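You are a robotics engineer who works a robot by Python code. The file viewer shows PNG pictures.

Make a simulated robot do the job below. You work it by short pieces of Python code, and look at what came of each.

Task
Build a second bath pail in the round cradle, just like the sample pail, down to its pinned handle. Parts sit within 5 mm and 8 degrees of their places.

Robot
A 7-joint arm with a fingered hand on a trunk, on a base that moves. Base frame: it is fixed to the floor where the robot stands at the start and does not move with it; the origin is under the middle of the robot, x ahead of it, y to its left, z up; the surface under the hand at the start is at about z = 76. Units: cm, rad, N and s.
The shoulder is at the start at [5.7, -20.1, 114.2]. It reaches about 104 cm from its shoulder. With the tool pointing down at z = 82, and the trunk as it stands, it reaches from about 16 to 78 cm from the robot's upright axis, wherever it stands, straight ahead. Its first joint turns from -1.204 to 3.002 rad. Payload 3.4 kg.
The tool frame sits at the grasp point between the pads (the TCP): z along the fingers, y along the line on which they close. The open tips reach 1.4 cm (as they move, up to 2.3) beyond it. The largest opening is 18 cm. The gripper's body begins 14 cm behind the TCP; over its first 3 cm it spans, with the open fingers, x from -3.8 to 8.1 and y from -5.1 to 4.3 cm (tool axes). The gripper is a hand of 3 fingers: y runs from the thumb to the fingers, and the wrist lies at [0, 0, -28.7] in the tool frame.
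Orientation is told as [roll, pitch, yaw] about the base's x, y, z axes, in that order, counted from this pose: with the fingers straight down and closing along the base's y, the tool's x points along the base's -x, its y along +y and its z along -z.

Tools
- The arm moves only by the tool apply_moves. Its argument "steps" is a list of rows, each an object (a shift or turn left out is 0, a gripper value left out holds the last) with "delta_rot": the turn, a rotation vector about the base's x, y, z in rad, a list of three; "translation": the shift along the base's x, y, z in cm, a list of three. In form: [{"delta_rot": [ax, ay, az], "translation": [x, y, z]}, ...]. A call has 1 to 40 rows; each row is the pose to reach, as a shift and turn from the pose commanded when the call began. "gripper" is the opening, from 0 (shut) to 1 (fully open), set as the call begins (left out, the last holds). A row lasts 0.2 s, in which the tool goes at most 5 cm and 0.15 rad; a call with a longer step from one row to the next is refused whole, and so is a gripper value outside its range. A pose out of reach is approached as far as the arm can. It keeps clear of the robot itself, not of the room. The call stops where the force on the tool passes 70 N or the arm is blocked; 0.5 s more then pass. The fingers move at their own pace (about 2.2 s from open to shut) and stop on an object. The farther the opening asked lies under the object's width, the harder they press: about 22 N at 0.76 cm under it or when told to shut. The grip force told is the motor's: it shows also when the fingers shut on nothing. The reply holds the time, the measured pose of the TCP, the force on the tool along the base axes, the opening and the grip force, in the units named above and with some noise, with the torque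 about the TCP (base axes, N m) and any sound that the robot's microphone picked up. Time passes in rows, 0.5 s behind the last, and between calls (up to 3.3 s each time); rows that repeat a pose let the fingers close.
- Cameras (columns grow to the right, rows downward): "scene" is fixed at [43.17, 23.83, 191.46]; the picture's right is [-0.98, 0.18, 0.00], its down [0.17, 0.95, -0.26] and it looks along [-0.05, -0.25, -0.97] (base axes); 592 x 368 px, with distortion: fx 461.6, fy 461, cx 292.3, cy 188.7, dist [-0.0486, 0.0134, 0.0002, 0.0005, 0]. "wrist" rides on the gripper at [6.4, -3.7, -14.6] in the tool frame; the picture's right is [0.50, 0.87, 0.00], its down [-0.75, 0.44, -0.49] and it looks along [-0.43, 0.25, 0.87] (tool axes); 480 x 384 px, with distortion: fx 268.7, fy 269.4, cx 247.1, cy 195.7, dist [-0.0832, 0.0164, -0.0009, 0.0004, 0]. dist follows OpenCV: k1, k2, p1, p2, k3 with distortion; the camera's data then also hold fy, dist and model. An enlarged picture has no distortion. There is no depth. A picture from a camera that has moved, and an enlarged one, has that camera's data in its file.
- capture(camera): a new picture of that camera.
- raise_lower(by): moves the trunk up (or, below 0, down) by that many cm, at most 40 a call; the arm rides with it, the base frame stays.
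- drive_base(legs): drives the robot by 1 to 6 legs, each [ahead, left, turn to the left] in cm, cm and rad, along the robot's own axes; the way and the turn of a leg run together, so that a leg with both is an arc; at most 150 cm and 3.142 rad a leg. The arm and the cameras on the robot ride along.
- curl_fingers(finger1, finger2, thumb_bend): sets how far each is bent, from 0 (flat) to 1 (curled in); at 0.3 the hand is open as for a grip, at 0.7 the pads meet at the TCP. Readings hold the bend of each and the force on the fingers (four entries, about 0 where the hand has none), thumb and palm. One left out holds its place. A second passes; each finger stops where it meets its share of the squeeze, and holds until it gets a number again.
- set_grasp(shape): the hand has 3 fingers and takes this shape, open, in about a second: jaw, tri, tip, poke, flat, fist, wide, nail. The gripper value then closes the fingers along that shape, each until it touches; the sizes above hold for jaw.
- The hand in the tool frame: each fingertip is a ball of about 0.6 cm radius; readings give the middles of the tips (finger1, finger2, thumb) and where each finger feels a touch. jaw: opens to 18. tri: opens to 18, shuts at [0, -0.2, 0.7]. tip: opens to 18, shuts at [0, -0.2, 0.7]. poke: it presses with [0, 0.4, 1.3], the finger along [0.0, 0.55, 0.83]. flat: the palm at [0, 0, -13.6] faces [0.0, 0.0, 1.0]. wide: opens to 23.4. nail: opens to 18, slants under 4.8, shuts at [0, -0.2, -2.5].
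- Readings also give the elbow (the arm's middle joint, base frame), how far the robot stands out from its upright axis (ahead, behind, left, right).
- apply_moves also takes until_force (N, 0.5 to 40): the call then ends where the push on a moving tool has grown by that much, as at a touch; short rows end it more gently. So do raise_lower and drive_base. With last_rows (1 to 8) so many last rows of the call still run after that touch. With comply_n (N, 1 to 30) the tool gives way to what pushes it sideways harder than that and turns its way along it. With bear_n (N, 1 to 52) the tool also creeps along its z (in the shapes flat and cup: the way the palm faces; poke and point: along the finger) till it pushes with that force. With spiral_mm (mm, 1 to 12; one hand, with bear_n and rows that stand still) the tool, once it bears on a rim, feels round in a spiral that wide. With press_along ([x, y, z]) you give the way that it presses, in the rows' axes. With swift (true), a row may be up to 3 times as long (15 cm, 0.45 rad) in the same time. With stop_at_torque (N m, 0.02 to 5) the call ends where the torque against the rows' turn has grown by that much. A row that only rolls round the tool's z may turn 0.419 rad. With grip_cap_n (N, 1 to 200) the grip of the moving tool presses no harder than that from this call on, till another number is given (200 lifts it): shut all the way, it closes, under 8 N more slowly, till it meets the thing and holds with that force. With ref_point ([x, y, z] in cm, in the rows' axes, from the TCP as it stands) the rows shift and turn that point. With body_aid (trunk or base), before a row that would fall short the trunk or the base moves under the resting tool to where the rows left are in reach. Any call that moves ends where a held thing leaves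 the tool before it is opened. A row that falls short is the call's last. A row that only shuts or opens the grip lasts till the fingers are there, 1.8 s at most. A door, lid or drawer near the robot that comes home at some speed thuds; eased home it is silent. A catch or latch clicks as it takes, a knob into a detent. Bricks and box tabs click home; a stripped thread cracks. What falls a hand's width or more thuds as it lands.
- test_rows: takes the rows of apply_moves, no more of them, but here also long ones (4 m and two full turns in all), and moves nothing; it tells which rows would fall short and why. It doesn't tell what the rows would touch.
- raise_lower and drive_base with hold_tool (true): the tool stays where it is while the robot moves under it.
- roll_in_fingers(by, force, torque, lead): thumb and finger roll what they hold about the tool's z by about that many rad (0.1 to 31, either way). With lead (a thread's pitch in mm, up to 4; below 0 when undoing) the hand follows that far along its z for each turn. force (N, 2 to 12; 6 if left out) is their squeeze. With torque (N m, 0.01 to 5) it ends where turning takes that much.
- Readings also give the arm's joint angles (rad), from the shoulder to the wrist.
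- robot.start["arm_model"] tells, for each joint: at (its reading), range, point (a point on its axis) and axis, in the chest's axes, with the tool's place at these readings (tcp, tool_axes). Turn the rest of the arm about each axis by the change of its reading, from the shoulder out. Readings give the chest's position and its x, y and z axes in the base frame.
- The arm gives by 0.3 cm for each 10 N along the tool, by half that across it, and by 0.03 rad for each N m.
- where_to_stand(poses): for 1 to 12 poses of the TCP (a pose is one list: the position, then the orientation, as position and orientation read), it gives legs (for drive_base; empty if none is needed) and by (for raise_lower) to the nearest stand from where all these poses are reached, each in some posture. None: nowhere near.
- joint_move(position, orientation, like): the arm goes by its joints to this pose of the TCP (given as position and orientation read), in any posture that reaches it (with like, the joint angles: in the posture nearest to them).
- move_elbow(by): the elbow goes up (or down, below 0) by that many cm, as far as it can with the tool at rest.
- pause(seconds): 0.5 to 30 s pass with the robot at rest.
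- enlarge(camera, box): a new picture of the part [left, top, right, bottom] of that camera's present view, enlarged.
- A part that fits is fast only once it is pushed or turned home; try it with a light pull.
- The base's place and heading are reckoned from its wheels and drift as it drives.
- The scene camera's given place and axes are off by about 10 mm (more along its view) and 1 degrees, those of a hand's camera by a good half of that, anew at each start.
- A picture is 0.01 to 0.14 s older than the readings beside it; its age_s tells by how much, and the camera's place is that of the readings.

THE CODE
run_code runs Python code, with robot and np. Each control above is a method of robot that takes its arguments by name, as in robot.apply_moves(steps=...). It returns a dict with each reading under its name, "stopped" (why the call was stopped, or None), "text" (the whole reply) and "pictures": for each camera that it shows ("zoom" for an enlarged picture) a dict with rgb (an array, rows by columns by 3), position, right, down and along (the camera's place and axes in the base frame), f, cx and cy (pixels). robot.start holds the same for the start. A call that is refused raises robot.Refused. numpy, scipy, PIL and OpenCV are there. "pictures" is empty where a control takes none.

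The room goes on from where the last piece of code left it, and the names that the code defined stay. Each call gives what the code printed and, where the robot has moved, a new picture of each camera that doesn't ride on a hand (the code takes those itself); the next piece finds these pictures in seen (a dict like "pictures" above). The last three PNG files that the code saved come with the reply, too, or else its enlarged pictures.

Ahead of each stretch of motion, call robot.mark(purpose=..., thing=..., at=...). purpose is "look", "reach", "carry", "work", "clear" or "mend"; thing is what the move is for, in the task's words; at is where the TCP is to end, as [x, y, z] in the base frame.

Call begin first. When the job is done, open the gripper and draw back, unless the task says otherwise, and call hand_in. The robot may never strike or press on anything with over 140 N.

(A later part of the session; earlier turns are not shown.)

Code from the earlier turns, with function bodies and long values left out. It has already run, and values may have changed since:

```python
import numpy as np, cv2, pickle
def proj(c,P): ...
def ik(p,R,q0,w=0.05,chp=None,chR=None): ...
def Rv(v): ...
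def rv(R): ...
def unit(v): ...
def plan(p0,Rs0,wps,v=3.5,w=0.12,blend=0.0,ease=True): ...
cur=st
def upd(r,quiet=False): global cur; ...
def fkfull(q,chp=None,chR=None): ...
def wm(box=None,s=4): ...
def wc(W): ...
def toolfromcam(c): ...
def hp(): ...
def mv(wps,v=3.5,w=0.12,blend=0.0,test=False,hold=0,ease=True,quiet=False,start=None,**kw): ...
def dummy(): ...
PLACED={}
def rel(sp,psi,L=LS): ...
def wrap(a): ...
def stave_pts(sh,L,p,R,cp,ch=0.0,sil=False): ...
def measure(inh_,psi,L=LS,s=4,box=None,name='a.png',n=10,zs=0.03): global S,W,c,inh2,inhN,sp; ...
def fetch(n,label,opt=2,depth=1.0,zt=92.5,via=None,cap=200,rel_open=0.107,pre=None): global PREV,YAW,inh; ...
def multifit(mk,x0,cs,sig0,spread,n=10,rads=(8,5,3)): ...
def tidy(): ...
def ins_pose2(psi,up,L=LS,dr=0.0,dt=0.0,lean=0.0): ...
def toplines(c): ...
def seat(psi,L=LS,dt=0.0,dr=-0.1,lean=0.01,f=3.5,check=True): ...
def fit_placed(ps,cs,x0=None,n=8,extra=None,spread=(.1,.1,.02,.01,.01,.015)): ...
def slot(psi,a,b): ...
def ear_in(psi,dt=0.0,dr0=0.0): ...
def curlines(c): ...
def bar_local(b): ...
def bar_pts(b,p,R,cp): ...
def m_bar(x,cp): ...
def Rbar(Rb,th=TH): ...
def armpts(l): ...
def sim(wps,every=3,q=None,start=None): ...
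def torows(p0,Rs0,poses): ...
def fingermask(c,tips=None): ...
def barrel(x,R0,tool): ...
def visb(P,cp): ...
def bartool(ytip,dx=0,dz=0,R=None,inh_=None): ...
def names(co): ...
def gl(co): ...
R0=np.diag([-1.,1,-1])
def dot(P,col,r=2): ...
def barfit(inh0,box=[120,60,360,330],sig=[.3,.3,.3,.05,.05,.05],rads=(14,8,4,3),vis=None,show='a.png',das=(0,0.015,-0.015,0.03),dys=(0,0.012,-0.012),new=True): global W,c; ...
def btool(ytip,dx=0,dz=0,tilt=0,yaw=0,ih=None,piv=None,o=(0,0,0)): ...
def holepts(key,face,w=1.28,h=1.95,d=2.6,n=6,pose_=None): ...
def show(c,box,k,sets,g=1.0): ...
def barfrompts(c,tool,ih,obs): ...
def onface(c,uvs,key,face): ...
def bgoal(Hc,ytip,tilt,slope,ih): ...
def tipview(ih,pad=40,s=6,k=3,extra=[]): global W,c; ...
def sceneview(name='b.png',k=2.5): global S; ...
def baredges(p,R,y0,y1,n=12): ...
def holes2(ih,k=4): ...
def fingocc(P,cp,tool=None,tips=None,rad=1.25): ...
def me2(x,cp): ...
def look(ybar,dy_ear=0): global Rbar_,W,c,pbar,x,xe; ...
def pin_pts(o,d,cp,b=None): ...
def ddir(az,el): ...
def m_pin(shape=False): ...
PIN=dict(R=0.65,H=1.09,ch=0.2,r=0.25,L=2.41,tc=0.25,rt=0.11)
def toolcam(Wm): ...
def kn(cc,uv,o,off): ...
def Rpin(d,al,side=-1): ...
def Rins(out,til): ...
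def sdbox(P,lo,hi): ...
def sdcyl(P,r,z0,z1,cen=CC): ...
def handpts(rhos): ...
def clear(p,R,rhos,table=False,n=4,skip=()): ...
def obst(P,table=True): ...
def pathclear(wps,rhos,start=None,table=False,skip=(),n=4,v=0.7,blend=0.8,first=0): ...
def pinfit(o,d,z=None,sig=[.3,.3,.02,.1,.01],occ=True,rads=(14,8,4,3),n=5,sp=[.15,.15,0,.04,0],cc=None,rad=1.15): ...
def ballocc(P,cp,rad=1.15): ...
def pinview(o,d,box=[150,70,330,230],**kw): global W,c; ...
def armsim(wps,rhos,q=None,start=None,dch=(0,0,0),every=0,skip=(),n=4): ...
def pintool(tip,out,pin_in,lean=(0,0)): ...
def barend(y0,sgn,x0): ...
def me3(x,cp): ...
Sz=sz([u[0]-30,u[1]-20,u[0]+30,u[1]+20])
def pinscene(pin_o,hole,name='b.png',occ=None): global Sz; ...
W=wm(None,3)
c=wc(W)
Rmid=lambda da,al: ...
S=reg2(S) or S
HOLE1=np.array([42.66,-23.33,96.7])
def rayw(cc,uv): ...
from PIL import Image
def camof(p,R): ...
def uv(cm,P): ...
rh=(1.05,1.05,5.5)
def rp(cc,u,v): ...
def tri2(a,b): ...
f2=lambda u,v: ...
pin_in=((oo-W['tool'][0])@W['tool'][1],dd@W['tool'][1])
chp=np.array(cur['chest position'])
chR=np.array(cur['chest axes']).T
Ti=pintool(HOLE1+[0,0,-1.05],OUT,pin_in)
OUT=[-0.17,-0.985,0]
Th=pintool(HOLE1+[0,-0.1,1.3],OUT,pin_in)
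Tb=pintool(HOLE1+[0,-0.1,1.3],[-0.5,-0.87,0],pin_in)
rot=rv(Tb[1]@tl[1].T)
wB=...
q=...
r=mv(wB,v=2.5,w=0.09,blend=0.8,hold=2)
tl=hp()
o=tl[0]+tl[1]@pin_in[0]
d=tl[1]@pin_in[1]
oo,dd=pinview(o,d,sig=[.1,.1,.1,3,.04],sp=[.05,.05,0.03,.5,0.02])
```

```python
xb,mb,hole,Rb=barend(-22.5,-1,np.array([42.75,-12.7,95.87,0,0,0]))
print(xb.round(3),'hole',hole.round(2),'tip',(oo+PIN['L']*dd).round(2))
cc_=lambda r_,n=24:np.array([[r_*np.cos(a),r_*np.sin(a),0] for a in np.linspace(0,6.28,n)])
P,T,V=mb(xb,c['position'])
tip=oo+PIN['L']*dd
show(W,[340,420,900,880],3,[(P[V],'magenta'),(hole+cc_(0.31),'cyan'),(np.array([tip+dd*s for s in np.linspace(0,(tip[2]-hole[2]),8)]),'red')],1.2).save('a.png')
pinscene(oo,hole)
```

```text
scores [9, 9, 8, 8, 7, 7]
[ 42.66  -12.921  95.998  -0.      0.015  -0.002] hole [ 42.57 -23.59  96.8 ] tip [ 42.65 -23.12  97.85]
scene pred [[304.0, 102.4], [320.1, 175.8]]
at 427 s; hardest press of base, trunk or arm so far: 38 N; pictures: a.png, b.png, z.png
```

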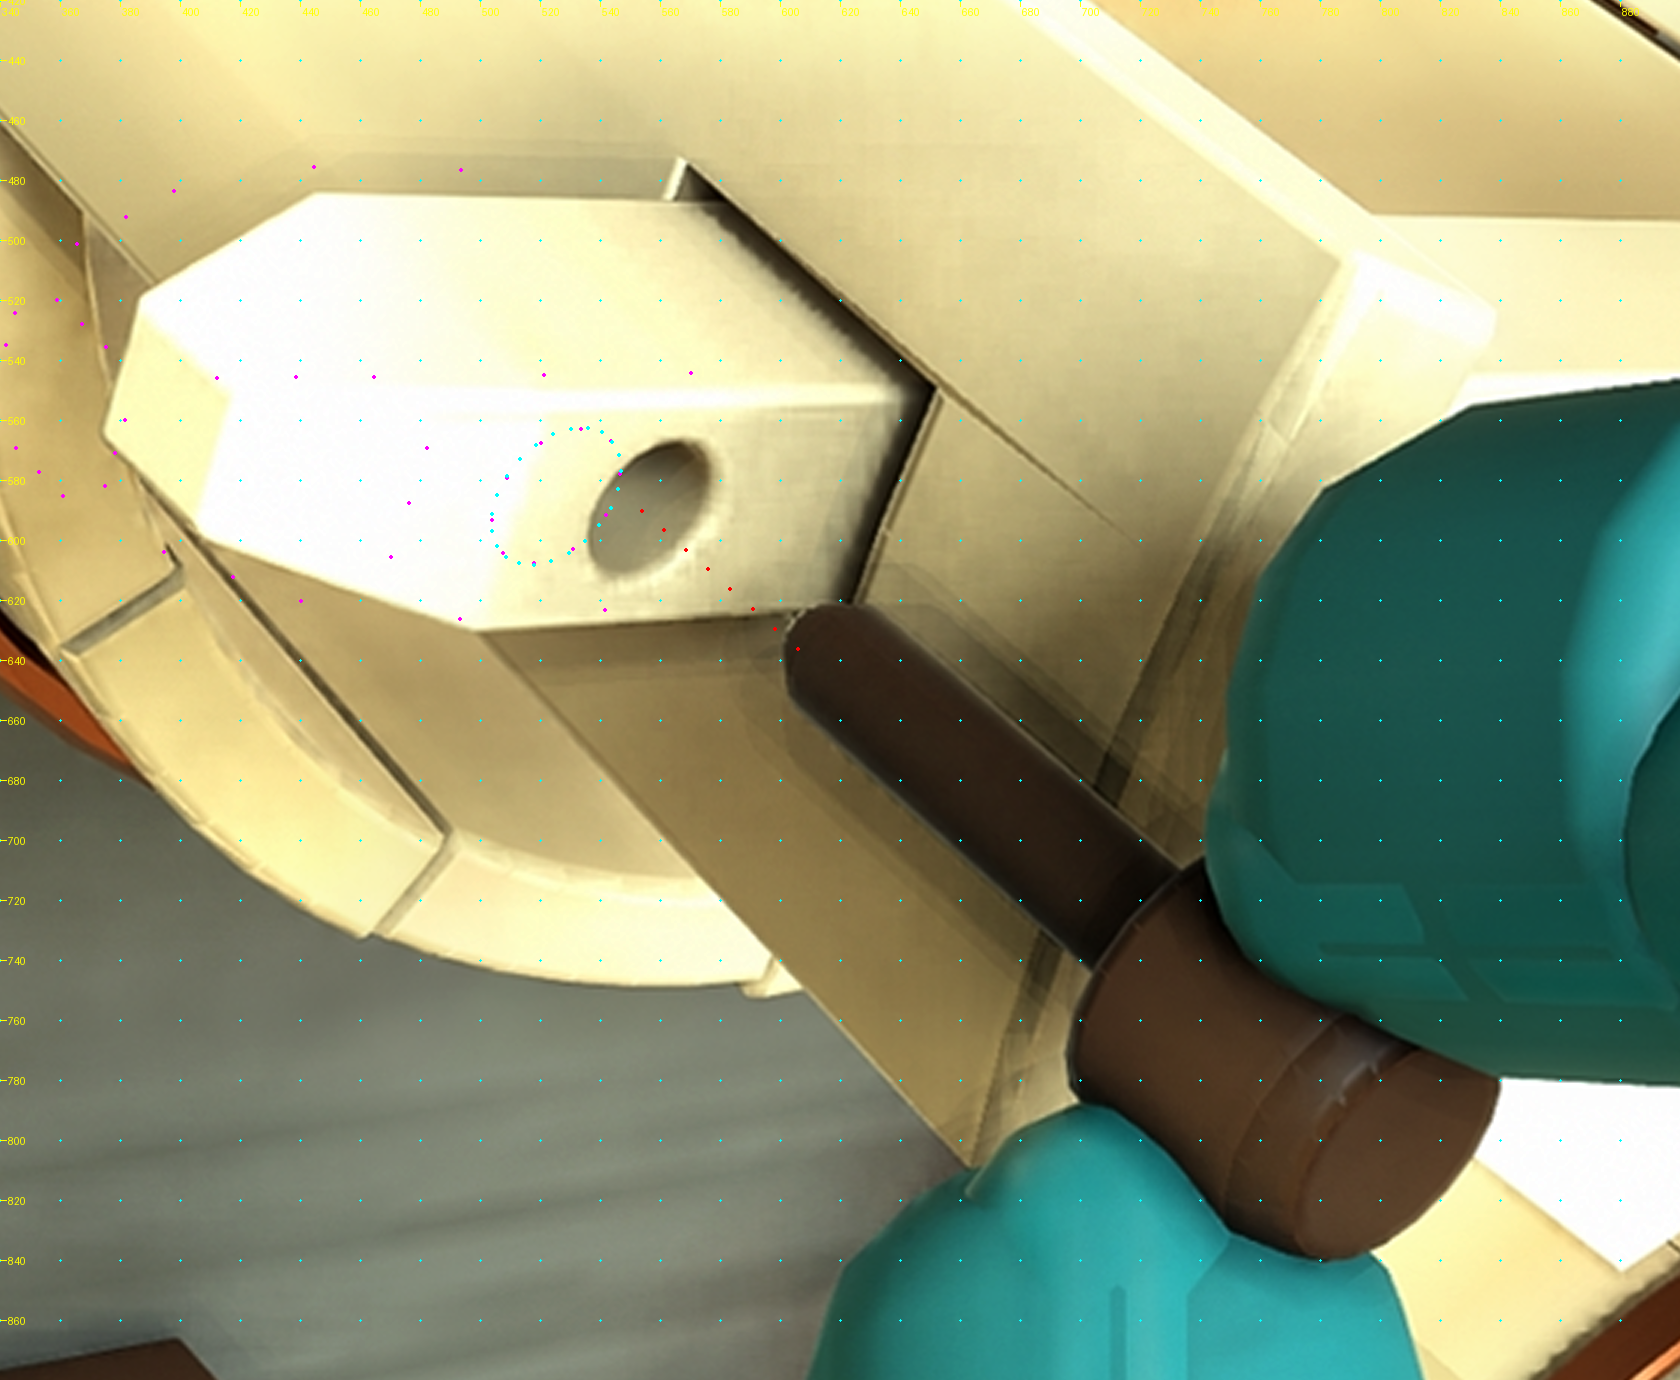

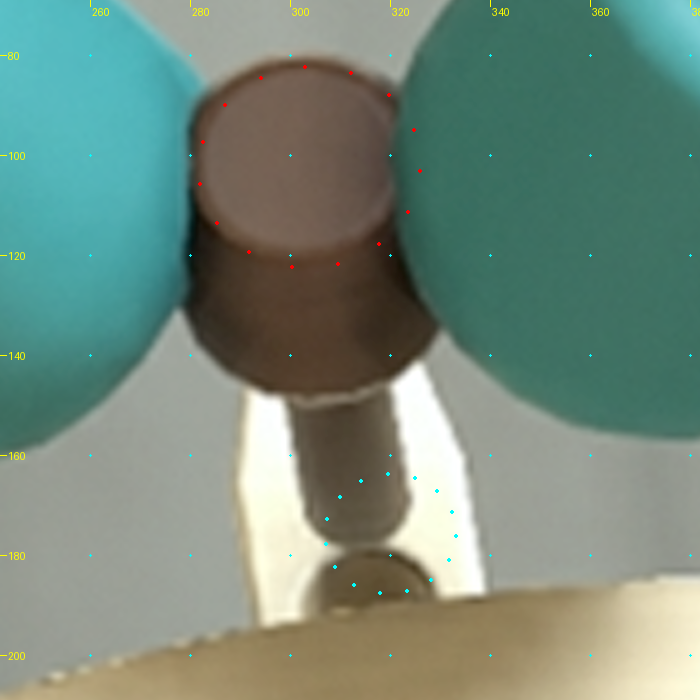

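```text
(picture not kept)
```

```python
def tri3(a,b):
    A=np.c_[a[1],-b[1]]; t=np.linalg.lstsq(A,b[0]-a[0],rcond=None)[0]; P=a[0]+t[0]*a[1]; Q=b[0]+t[1]*b[1]; return P.round(2),(Q-P).round(2)
print('hole',tri3(rp(c,556.5,589),rp(Sz,316,190.7)))
print('head top',tri3(rp(c,805.5,806),rp(Sz,301.5,100)),(oo-1.09*dd).round(2))
print('shaft end centre',tri3(rp(c,618,643),rp(Sz,313,167.5)),(oo+2.17*dd).round(2),proj(c,np.array([oo+2.17*dd,oo-1.09*dd])).round(1),proj(Sz,np.array([oo+2.17*dd,oo+2.41*dd])).round(1))
show(Sz,[270,130,360,210],10,[],1).save('b.png'); show(W,[520,550,660,680],8,[],1).save('a.png'); dummy()
print(c['position'],W['position'])
```

```text
hole (array([ 42.68, -23.17,  96.86]), array([ 0.04, -0.02,  0.01]))
head top (array([ 42.66, -23.16, 101.38]), array([ 0.03, -0.02,  0.01])) [ 42.65 -23.13 101.35]
shaft end centre (array([ 42.68, -23.17,  98.08]), array([ 0.02, -0.01,  0.  ])) [ 42.65 -23.12  98.09] [[622.3 641.1]
 [806.3 803.1]] [[315.3 169.2]
 [316.1 173.9]]
[ 34.641 -36.297 109.476] [ 34.52 -36.09 109.4 ]
at 427 s; hardest press of base, trunk or arm so far: 38 N; pictures: b.png, a.png, z.png
```

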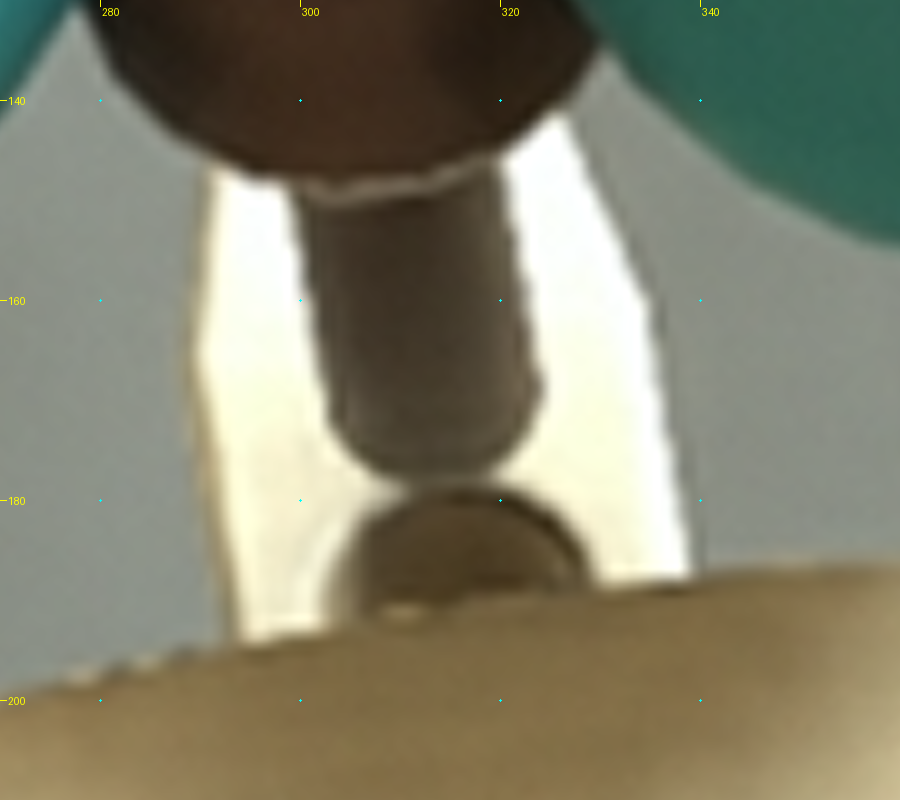

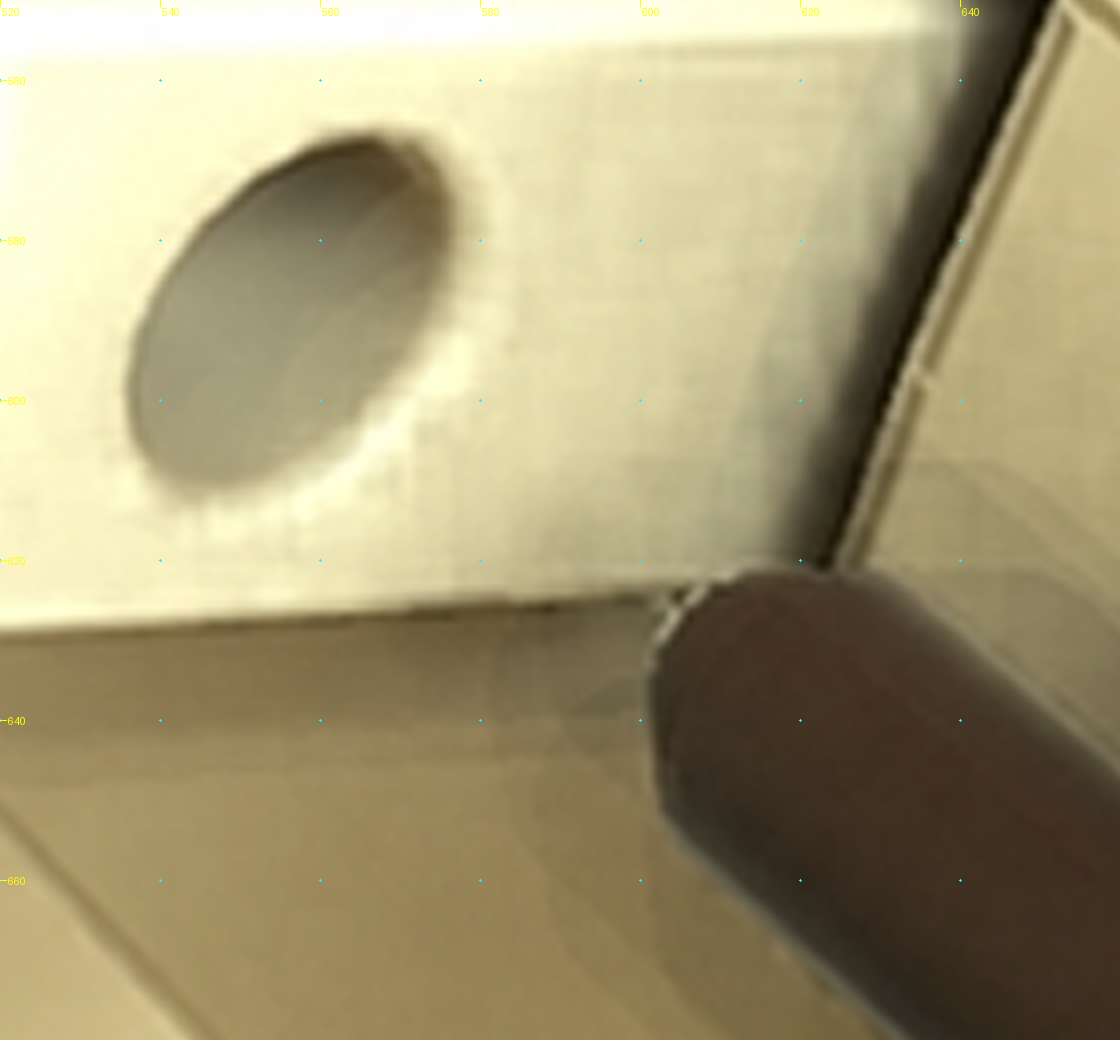

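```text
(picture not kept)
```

```python
robot.mark(purpose='work',thing='second pin into the handle bar hole',at=[42.6,-24.6,98.9])
r=upd(robot.apply_moves(steps=[{'translation':[0,-0.01,-z_]} for z_ in (0.25,0.55,0.75,0.78,0.78)]))
pin_in=((oo-W['tool'][0])@W['tool'][1],dd@W['tool'][1])
tl=hp(); print(tl[0].round(2)); o=tl[0]+tl[1]@pin_in[0]; d=tl[1]@pin_in[1]
oo,dd=pinview(o,d,sig=[.08,.08,.08,3,.03],sp=[.05,.05,0.03,.5,0.01])
hole=np.array([42.68,-23.17,96.86]); tip=oo+PIN['L']*dd
show(W,[520,560,700,720],7,[(hole+cc_(0.31),'cyan'),(np.array([tip+dd*s for s in np.linspace(0,(tip[2]-hole[2]),3)]),'red')],1.5).save('a.png')
pinscene(oo,hole); print(tip.round(2))
```

```text
t=428.3 p [42.62, -24.73, 100.14] o [0.768, 0.068, -0.174] F [-0.5, -0.5, -0.1] M [0.02, -0.01, 0.0] w 4.71 ff [5.6, 5.5, 0.1, 0.1, 0.1, 0.1]  
    touch [[0.64, 0.76, 0.93], [-0.6, 0.71, 0.99], None]
    hardest press of base, trunk or arm so far 38 N
    stops so far 1
[ 42.56 -24.63 100.03]
  scores [20, 20, 20, 20, 20, 20]
pin [ 42.71 -23.21  99.23] [-0.003 -0.004 -1.   ] in tool [0.05 0.47 1.56] [-0.066 -0.695  0.716]
   ball: along -0.61 off [-0.99 -0.2   0.  ] 1.01
   ball: along -0.48 off [ 0.97 -0.43 -0.  ] 1.06
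scene pred [[304.6, 111.8], [317.8, 182.2]]
[ 42.7  -23.22  96.82]
at 428 s; hardest press of base, trunk or arm so far: 38 N; pictures: scene, a.png, b.png, z.png
```

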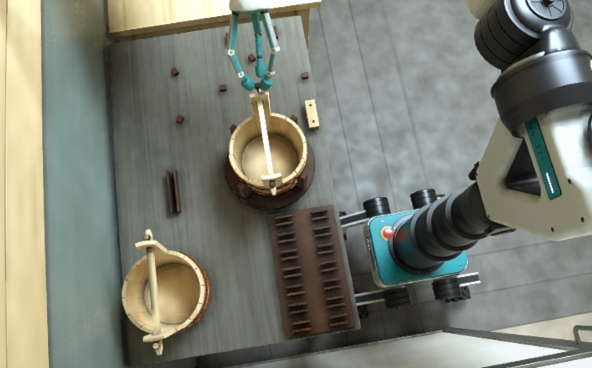

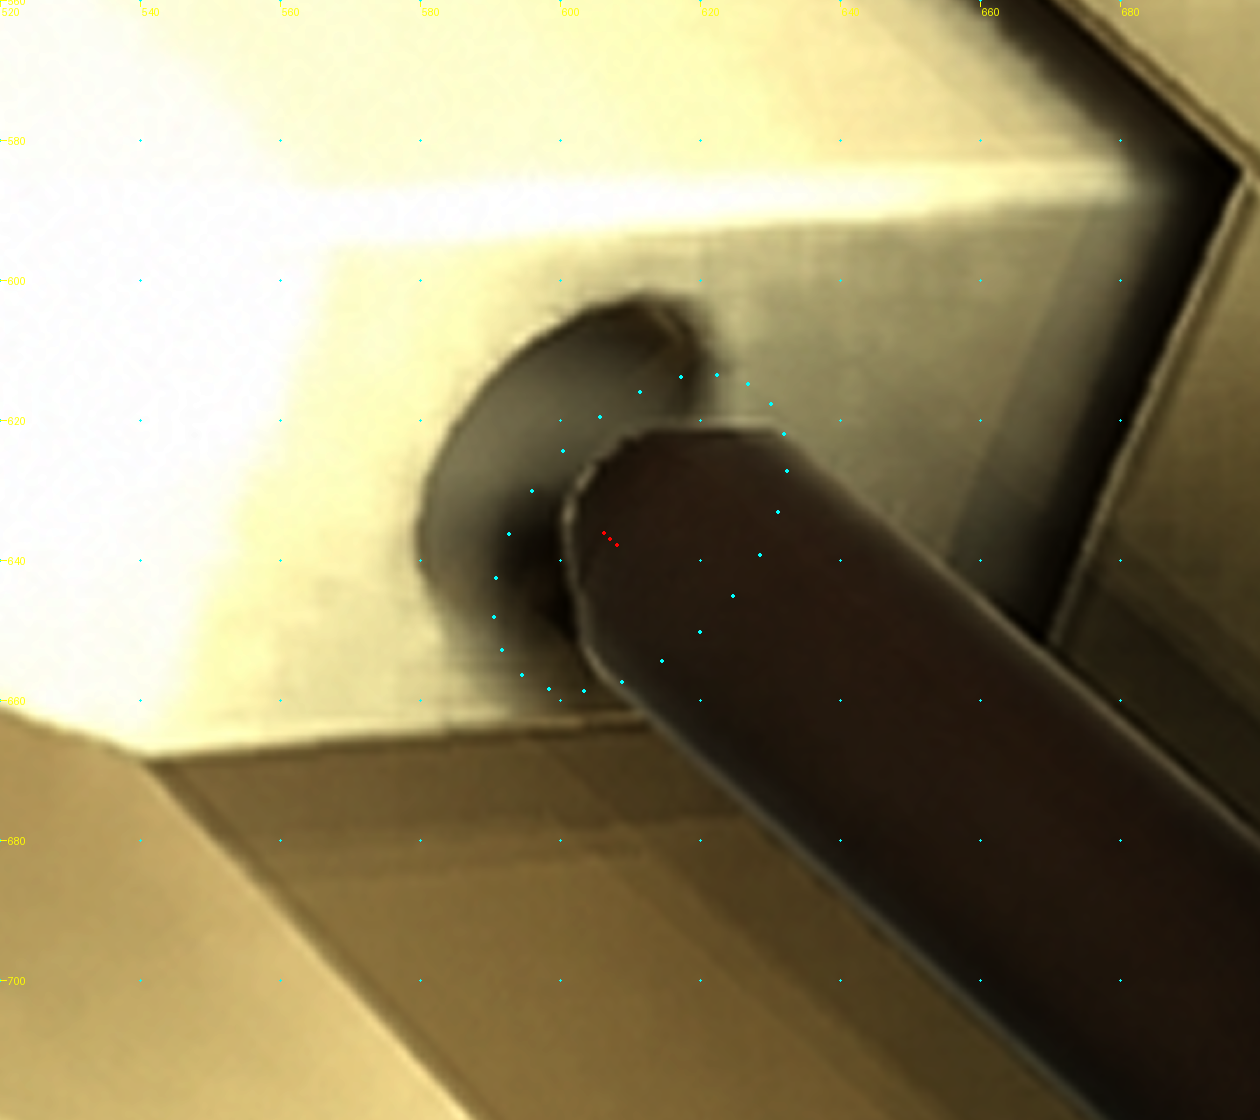

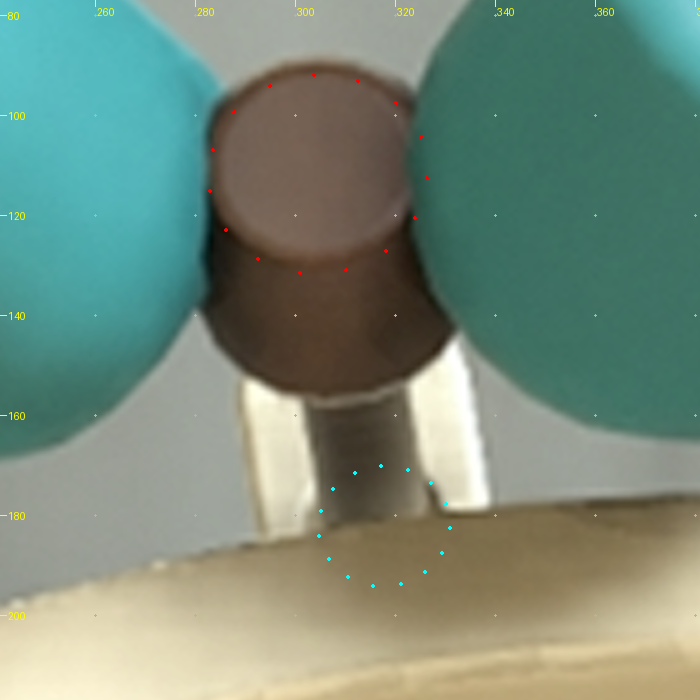

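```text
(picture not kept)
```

```python
r=upd(robot.apply_moves(steps=[{'translation':[-0.04,0.025,-z_]} for z_ in (0.12,0.3,0.5,0.7,0.9,1.08,1.2)],until_force=2))
tl=hp(); print(tl[0].round(2))
W=wm([150,70,330,230],6); W['tool']=toolfromcam(W); c=wc(W)
Image.fromarray(W['rgb']).save('a.png'); pinscene(tl[0]+tl[1]@pin_in[0],hole)
```

```text
t=430.1 p [42.74, -24.7, 99.1] o [0.768, 0.068, -0.174] F [0.1, -1.3, -1.0] M [-0.01, -0.02, -0.01] w 4.71 ff [5.6, 5.4, 0.0, 0.1, 0.0, 0.0]  
    touch [[0.52, 0.63, 1.06], [-0.6, 0.75, 1.12], None]
    hardest press of base, trunk or arm so far 38 N
    stops so far 1
[ 42.51 -24.58  98.83]
scene pred [[311.1, 136.1], [317.8, 182.2]]
at 430 s; hardest press of base, trunk or arm so far: 38 N; pictures: scene, a.png, b.png, z.png
```

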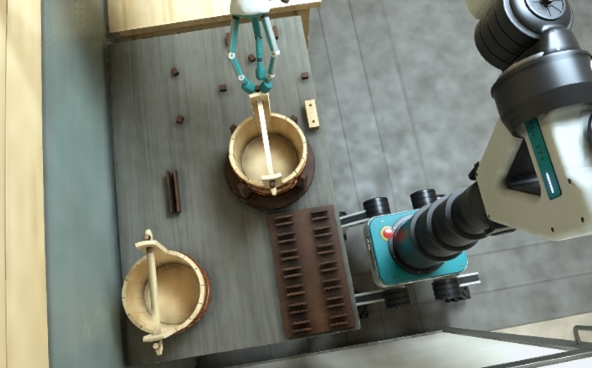

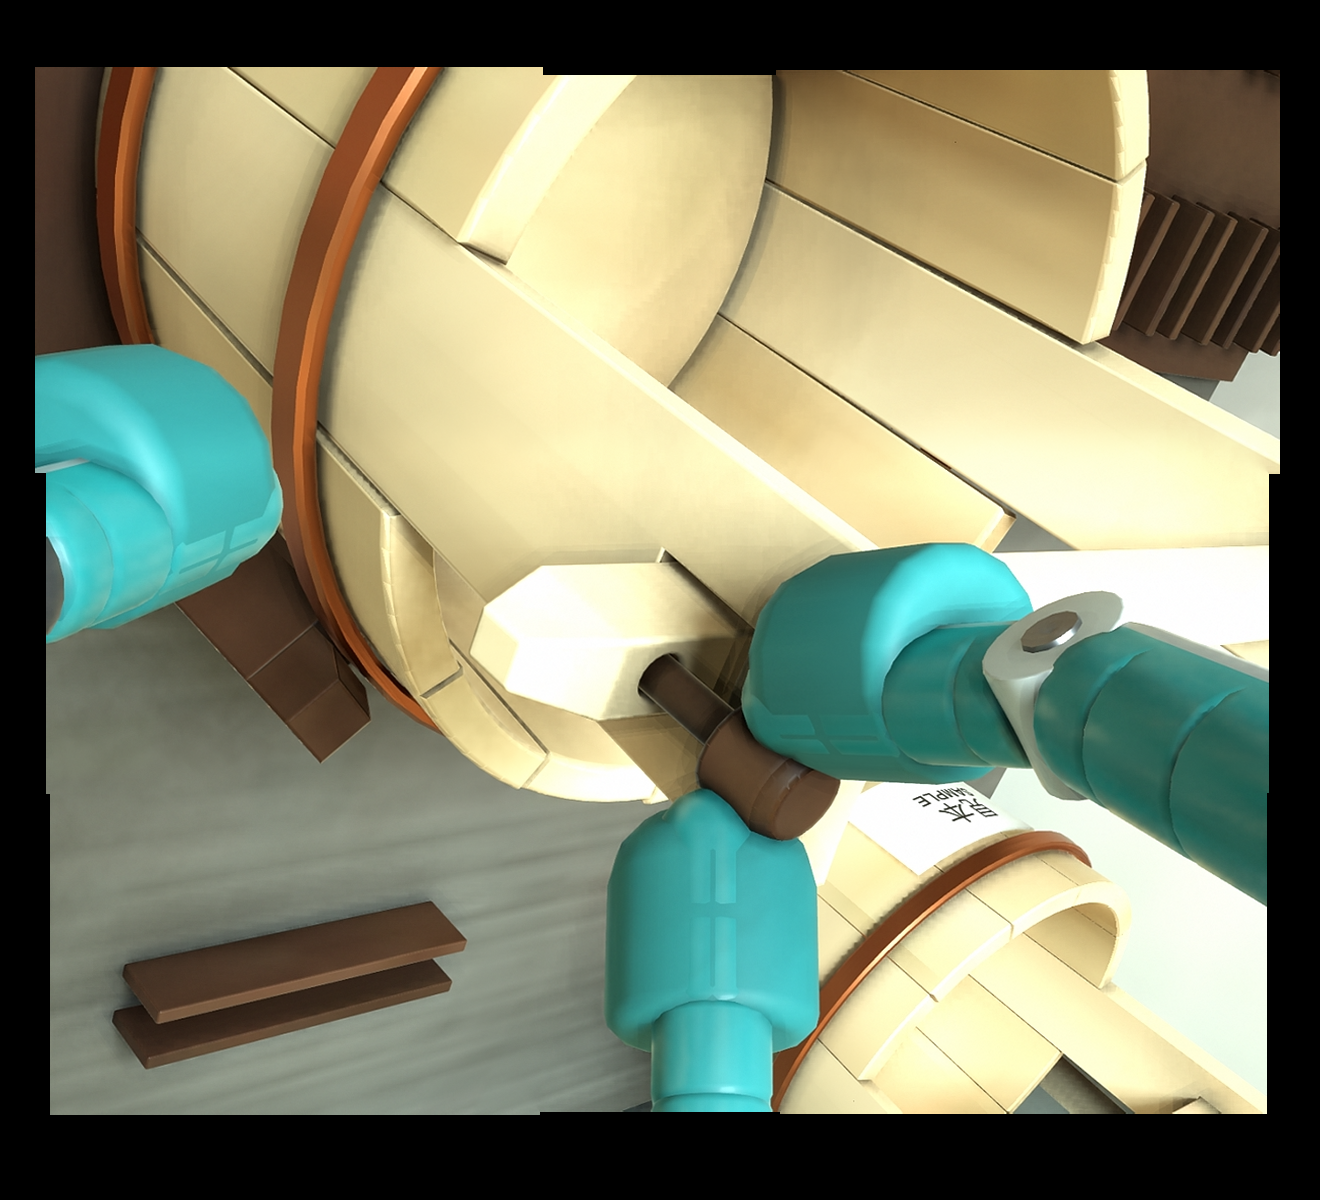

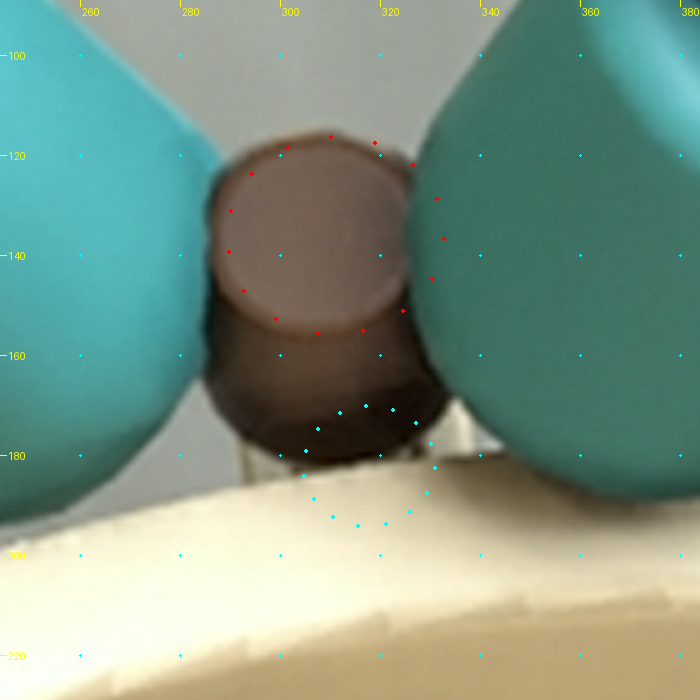

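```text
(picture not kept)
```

```python
robot.mark(purpose='clear',thing='second pin',at=[42.6,-24.6,98.9])
r=upd(robot.curl_fingers(finger1=0.658,finger2=0.655)); print(cur['fingertips'])
W=wm([150,70,330,230],6); W['tool']=toolfromcam(W); c=wc(W)
Image.fromarray(W['rgb']).save('a.png'); pinscene(hole,hole)
```

```text
t=431.0 p [42.74, -24.7, 99.08] o [0.768, 0.068, -0.174] F [-0.1, -0.23, 0.0] M [0.02, 0.02, -0.02] w 5.07 ff [0.1, 0.1, 0.0, 0.0, 0.0, 0.0]  
    hardest press of base, trunk or arm so far 38 N
    stops so far 1
[[1.52, 0.78, 0.71], [-1.59, 0.92, 0.81], [-0.01, -5.53, 0.79]]
scene pred [[314.2, 161.0], [317.8, 182.2]]
at 431 s; hardest press of base, trunk or arm so far: 38 N; pictures: scene, a.png, b.png, z.png
```

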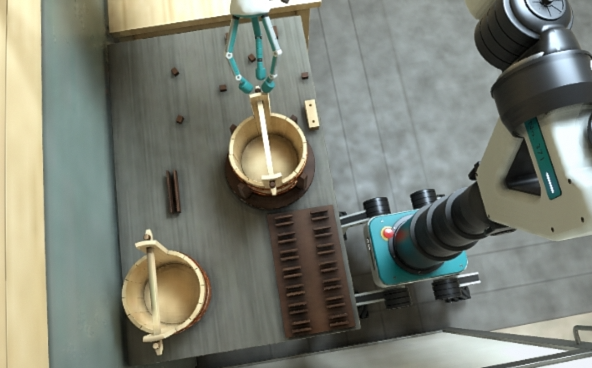

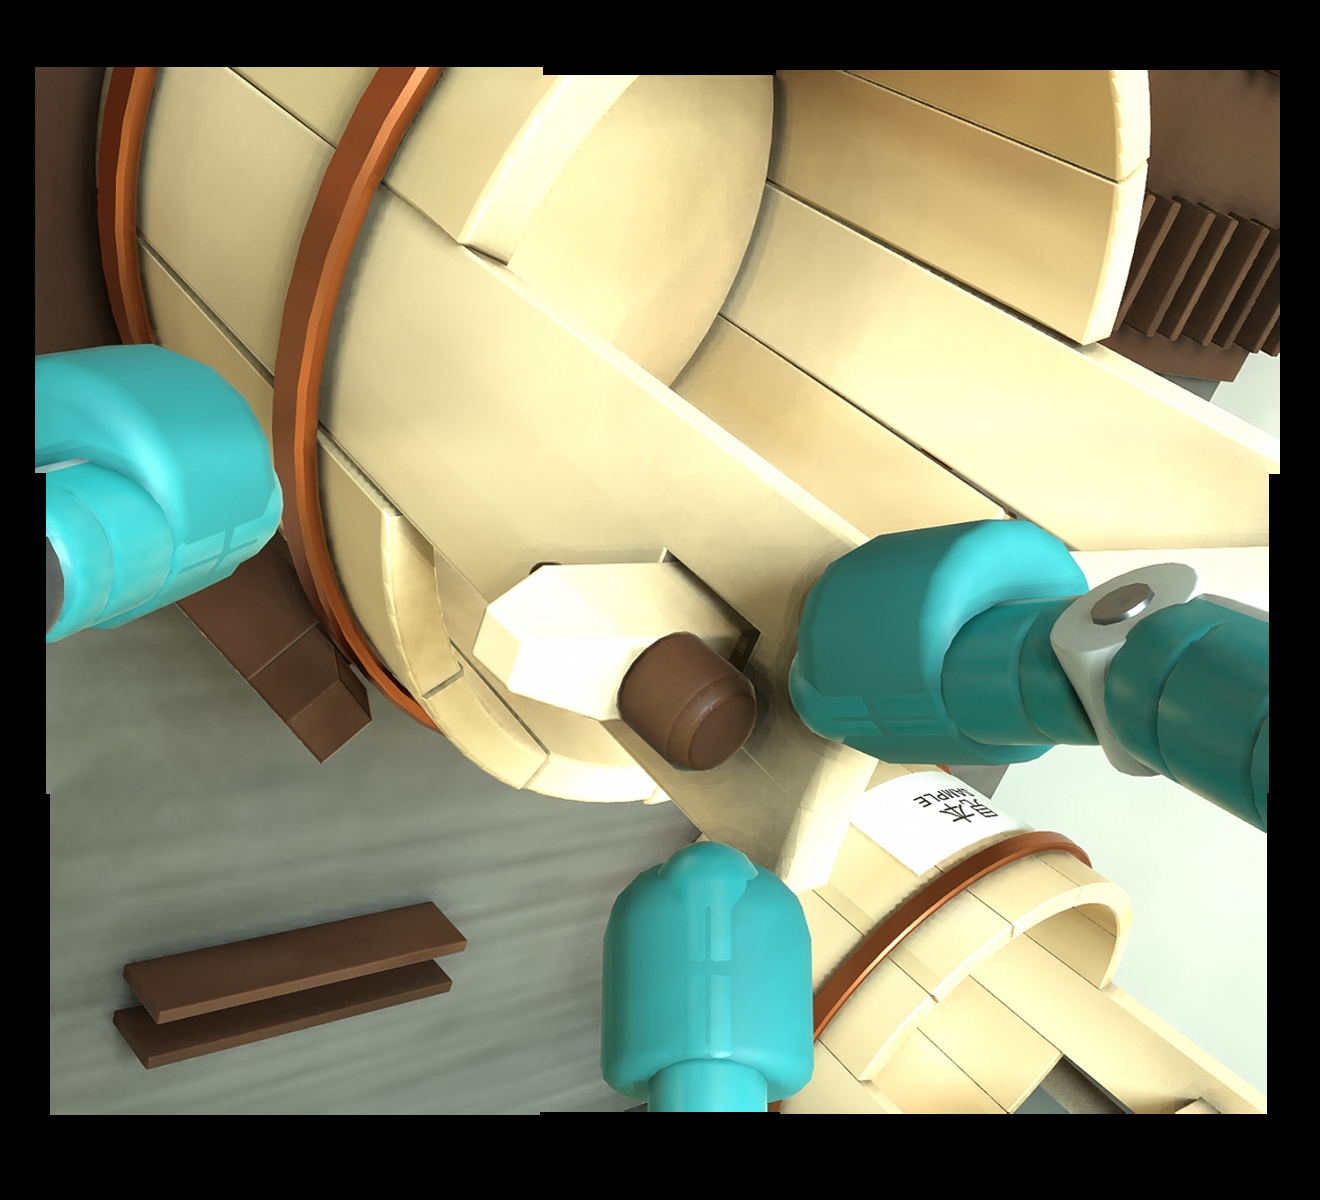

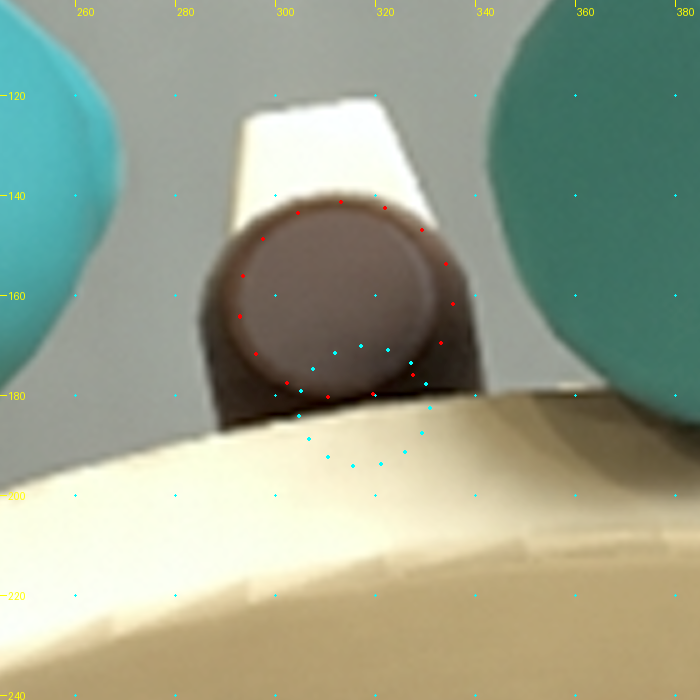

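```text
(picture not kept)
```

```python
Wg=wm([100,0,480,300],3); Wg['tool']=toolfromcam(Wg); Image.fromarray(Wg['rgb']).save('a.png'); print(Wg['rgb'].shape)
sceneview('b.png')
```

```text
(1020, 1260, 3)
reg n 159 med 0.47 shift [-0.021  0.02  -0.008] [-0.  0. -0.]
at 431 s; hardest press of base, trunk or arm so far: 38 N; pictures: a.png, b.png, z.png
```

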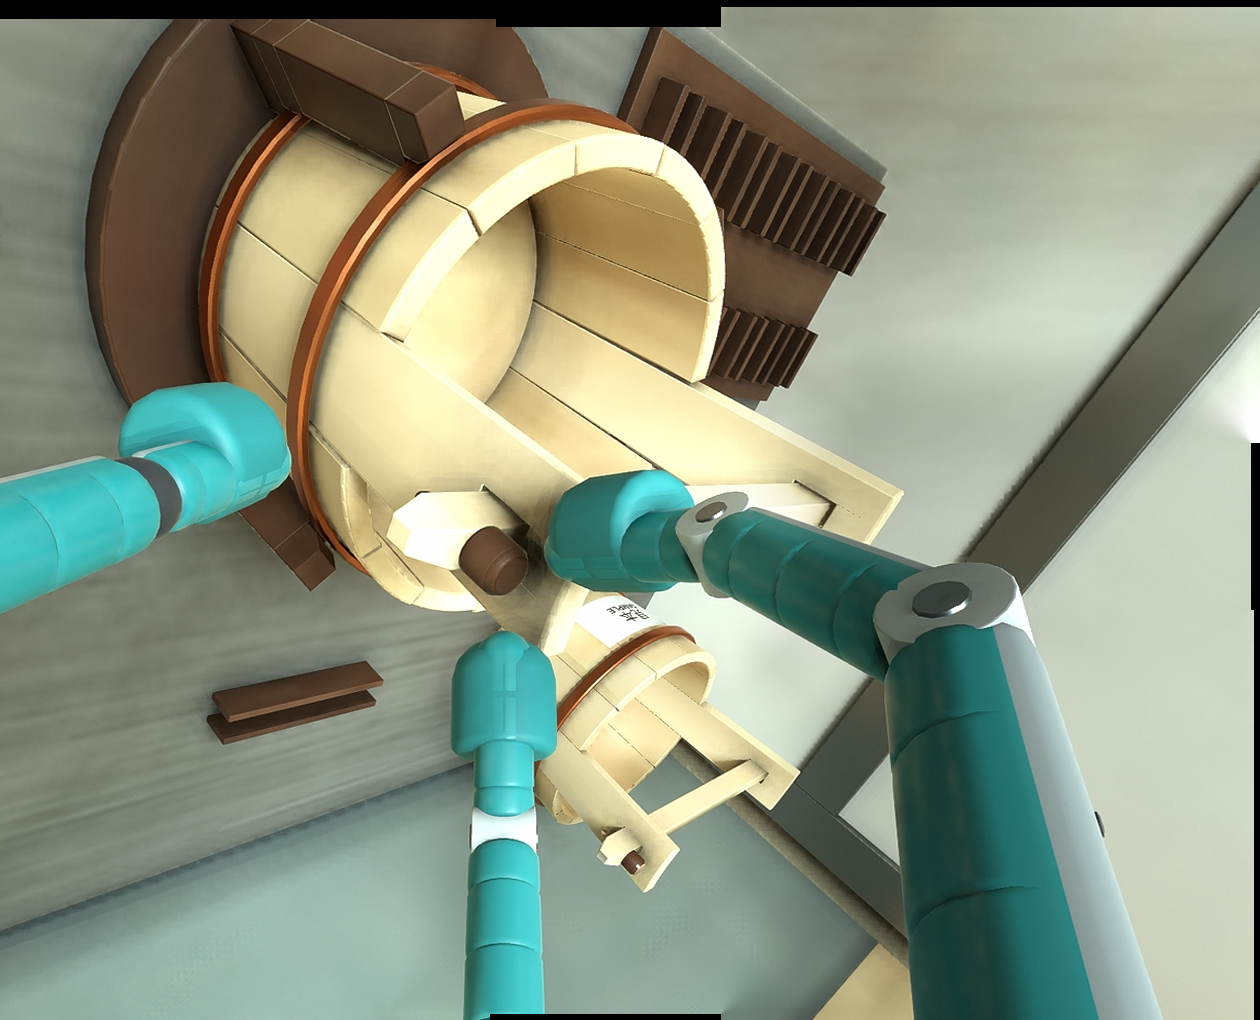

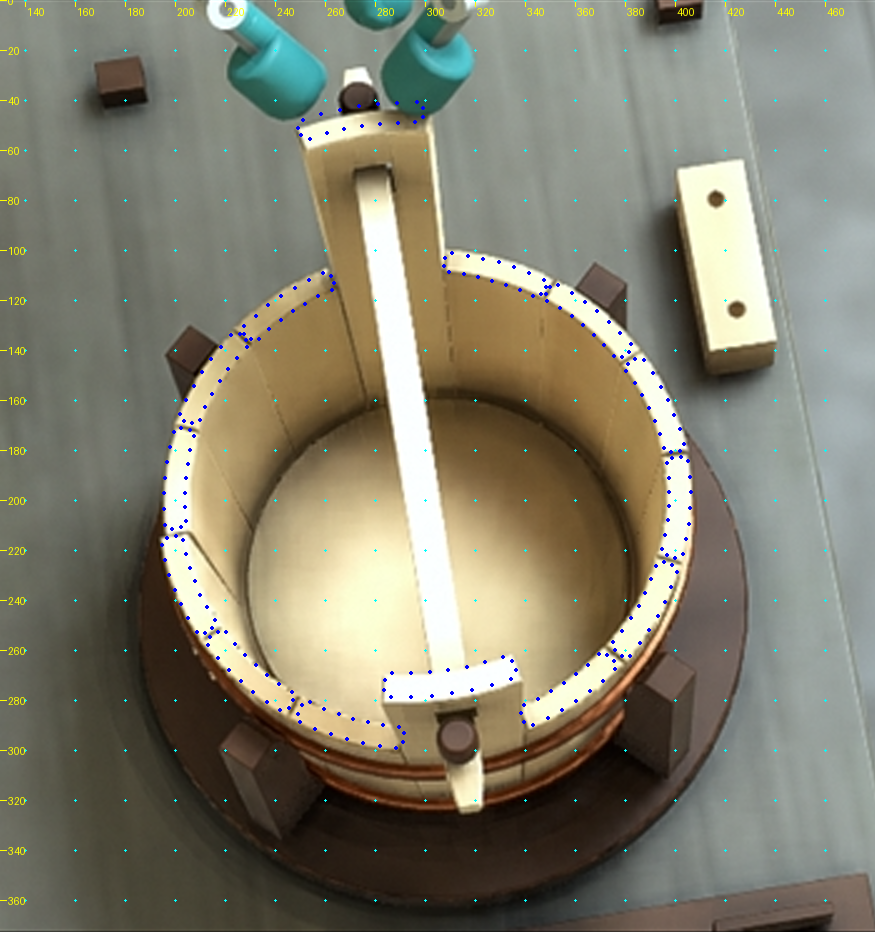

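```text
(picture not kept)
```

```python
cg=wc(Wg)
for ps in sorted(PLACED,key=lambda a:a%360):
    t,f,a=rel(PLACED[ps][:2],ps,PLACED[ps][2]); print('was %.0f L %.1f top %s foot %s ang %s'%(ps%360,PLACED[ps][2],t,f,a))
PL_backup=dict(PLACED)
for ps in sorted(PLACED,key=lambda a:a%360):
    s_,m,x=fit_placed(ps,[S,cg],n=4)
```

```text
was 13 L 12.1 top [-0.02  0.07  0.09] foot [-0.08 -0.04  0.09] ang [-0.5  0.3  0.3]
was 39 L 12.1 top [-0.02  0.01  0.2 ] foot [-0.02 -0.13  0.2 ] ang [-0.6 -0.  -0.4]
was 64 L 12.1 top [-0.12  0.04  0.14] foot [-0.06 -0.1   0.14] ang [-0.7 -0.3  0.6]
was 90 L 21.5 top [ 0.04  0.1  -0.  ] foot [ 0.01 -0.02 -0.  ] ang [-0.3  0.1 -0.4]
was 116 L 12.1 top [-0.04  0.06  0.18] foot [ 0.03 -0.12  0.18] ang [-0.8 -0.3  0.2]
was 141 L 12.1 top [-0.07  0.1   0.05] foot [ 0.06 -0.04  0.05] ang [-0.7 -0.6  1.1]
was 167 L 12.1 top [-0.06  0.12  0.01] foot [ 0.03 -0.06  0.01] ang [-0.9 -0.4  0.1]
was 193 L 12.1 top [ 0.01  0.05 -0.  ] foot [-0.02 -0.12 -0.  ] ang [-0.8  0.2  2.3]
was 219 L 12.1 top [-0.04 -0.12  0.19] foot [0.02 0.01 0.19] ang [ 0.6 -0.3  0.5]
was 244 L 12.1 top [-0.   -0.15  0.1 ] foot [0.07 0.08 0.11] ang [ 1.1 -0.3 -0.9]
was 270 L 21.5 top [-0.05  0.07 -0.  ] foot [ 0.09 -0.06 -0.  ] ang [-0.4 -0.4 -0.1]
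was 296 L 12.1 top [ 0.03 -0.16  0.09] foot [0.05 0.04 0.09] ang [ 0.9 -0.1  1.1]
was 321 L 12.1 top [ 0.08 -0.11  0.14] foot [ 0.07 -0.05  0.14] ang [ 0.3  0.  -0.6]
was 347 L 12.1 top [ 0.02 -0.12  0.09] foot [-0.06 -0.    0.09] ang [0.6 0.4 0.7]
  scores [32, 31, 31, 31, 31, 31]
  13: top [-0.07  0.03  0.08] foot [-0.15 -0.03  0.08] ang [-0.3  0.4  0.5]
  scores [23, 22, 22, 22, 22, 22]
  39: top [0.11 0.08 0.22] foot [0.38 0.17 0.23] ang [ 0.4 -1.3 -0.1]
  scores [28, 28, 28, 28, 28, 18]
  64: top [0.01 0.06 0.17] foot [-0.22 -0.1   0.17] ang [-0.7  1.1  2.2]
  scores [56, 56, 56, 55, 55, 55]
  90: top [0.01 0.2  0.07] foot [-0.07  0.03  0.08] ang [-0.4  0.2 -0.4]
  scores [47, 46, 46, 46, 46, 45]
  116: top [-0.08  0.07  0.27] foot [ 0.01 -0.03  0.27] ang [-0.5 -0.4 -3.1]
  scores [53, 53, 53, 53, 53, 53]
  141: top [-0.25  0.03 -0.06] foot [-0.32 -0.29 -0.06] ang [-1.5  0.3 -0.4]
  scores [44, 44, 44, 43, 43, 43]
  167: top [-0.13  0.15 -0.12] foot [ 0.06 -0.03 -0.12] ang [-0.8 -0.9  0.3]
  scores [47, 47, 47, 46, 46, 46]
  193: top [-0.06  0.15 -0.14] foot [-0.03 -0.11 -0.14] ang [-1.3 -0.1  1.5]
  scores [45, 44, 44, 44, 43, 41]
  219: top [ 0.1  -0.03  0.26] foot [-0.09  0.16  0.26] ang [ 0.9  0.9 -0.4]
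  scores [62, 60, 60, 60, 59, 58]
  244: top [ 0.08  0.12 -0.13] foot [ 0.11  0.03 -0.13] ang [-0.4 -0.1 -0.4]
  scores [62, 61, 61, 61, 61, 60]
  270: top [ 0.03 -0.18 -0.01] foot [ 0.04 -0.06 -0.01] ang [ 0.3 -0.  -0.4]
  scores [59, 59, 56, 54, 53, 53]
  296: top [-0.    0.07 -0.03] foot [-0.21 -0.14 -0.03] ang [-1.   1.   1.2]
  scores [55, 55, 54, 54, 54, 53]
  321: top [ 0.13 -0.07  0.01] foot [-0.25  0.03  0.02] ang [ 0.5  1.8 -0.1]
  scores [49, 49, 48, 47, 46, 45]
  347: top [-0.01 -0.16 -0.16] foot [-0.07  0.16 -0.16] ang [ 1.5  0.3 -0.2]
at 431 s; hardest press of base, trunk or arm so far: 38 N; pictures: none, as the robot has not moved
```

```python
tl=hp(); print(tl[0].round(2))
w1=[(tl[0]+[0,-0.5,1.0],tl[1]),(tl[0]+[-1.5,-1.0,3.5],tl[1])]
Rup=Rv([0,0,-0.45])@R0 if False else None
zt=tl[1][:,2]; ax=np.cross(zt,[0,0,-1.]); ang=np.arcsin(np.linalg.norm(ax)); Rup=Rv(unit(ax)*ang)@tl[1]
s1=(w1[-1][0],tl[1])
w2=[(s1[0]+[-4,0,2.5],Rv(unit(ax)*ang*0.2)@tl[1]),(np.array([29,-27,108.]),Rv(unit(ax)*ang*0.7)@tl[1])]
print(pathclear(w1,(1.75,1.8,5.5)))
for rr in [(1.8,1.8,5.5),(4,4,7),(9.6,9.6,9.6)]: print(rr,pathclear(w2,rr,start=s1,n=3))
q=np.array(cur['joint angles'])
for a_,b_ in plan(tl[0],tl[1],w1+w2,2.5,0.09,0.8,True):
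    q,e=ik(a_,b_,q,chp=chp,chR=chR); pts,axs,fe=fkfull(q,chp,chR); print(a_.round(1),'el',pts[3].round(0),'p4',pts[4].round(0),'fe',fe.round(0),round(fe[:2]@[.66,-.75],1),'wr',pts[5].round(0),round(pts[5][:2]@[.66,-.75],1),round(e,2))
mv(w1+w2,v=2.5,w=0.09,blend=0.8,test=True)
```

```text
[ 42.51 -24.58  98.81]
[(0.58, 'ear1', 'f0', 0, [42.5, -24.9, 99.4]), (2.22, 'bar', 'f1', 0, [42.5, -24.9, 99.4]), (8.08, 'pail', 'f2', 0, [42.5, -24.9, 99.4]), (9.53, 'hoop', 'f2', 0, [42.5, -24.9, 99.4])]
(1.8, 1.8, 5.5) [(3.78, 'ear1', 'f1', 0, [40.4, -25.6, 102.7]), (4.25, 'bar', 'f2', 0, [40.4, -25.6, 102.7]), (11.22, 'pail', 'f2', 0, [40.4, -25.6, 102.7])]
(4, 4, 7) [(4.17, 'ear1', 'f1', 0, [40.4, -25.6, 102.7]), (5.03, 'bar', 'f2', 0, [40.4, -25.6, 102.7]), (11.24, 'pail', 'f2', 0, [40.4, -25.6, 102.7])]
(9.6, 9.6, 9.6) [(6.84, 'bar', 'f2', 0, [40.4, -25.6, 102.7]), (6.91, 'ear1', 'f1', 2, [39.3, -25.6, 103.4]), (11.72, 'pail', 'f2', 0, [40.4, -25.6, 102.7])]
[ 42.3 -25.   99.9] el [  5. -49. 129.] p4 [ 16. -51. 125.] fe [ 39. -49. 116.] 62.7 wr [ 40. -45. 121.] 60.2 0.0
[ 41.1 -25.4 101.8] el [  4. -49. 129.] p4 [ 15. -51. 125.] fe [ 38. -50. 118.] 62.4 wr [ 39. -45. 123.] 59.5 0.0
[ 39.3 -25.6 103.4] el [  2. -49. 128.] p4 [ 13. -51. 126.] fe [ 37. -49. 121.] 61.1 wr [ 37. -44. 125.] 57.7 0.0
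[ 37.3 -25.6 104.6] el [  0. -49. 128.] p4 [ 12. -51. 127.] fe [ 36. -48. 124.] 59.4 wr [ 36. -42. 128.] 55.1 0.0
[ 35.4 -25.9 105.5] el [ -1. -49. 128.] p4 [ 11. -50. 128.] fe [ 35. -46. 127.] 57.5 wr [ 34. -40. 130.] 52.7 0.0
[ 33.6 -26.2 106.2] el [ -2. -49. 128.] p4 [ 10. -49. 128.] fe [ 34. -44. 129.] 55.5 wr [ 32. -39. 132.] 50.2 0.0
[ 31.7 -26.5 106.9] el [ -2. -49. 128.] p4 [  9. -49. 129.] fe [ 32. -43. 132.] 53.4 wr [ 31. -37. 134.] 47.7 0.0
[ 29.9 -26.8 107.6] el [ -3. -48. 128.] p4 [  9. -48. 130.] fe [ 31. -41. 134.] 51.1 wr [ 29. -35. 135.] 45.1 0.0
[ 29. -27. 108.] el [ -3. -48. 128.] p4 [  8. -48. 130.] fe [ 31. -40. 135.] 50.0 wr [ 28. -34. 136.] 43.8 0.0
9 every row is in reach
at 431 s; hardest press of base, trunk or arm so far: 38 N; pictures: scene
```

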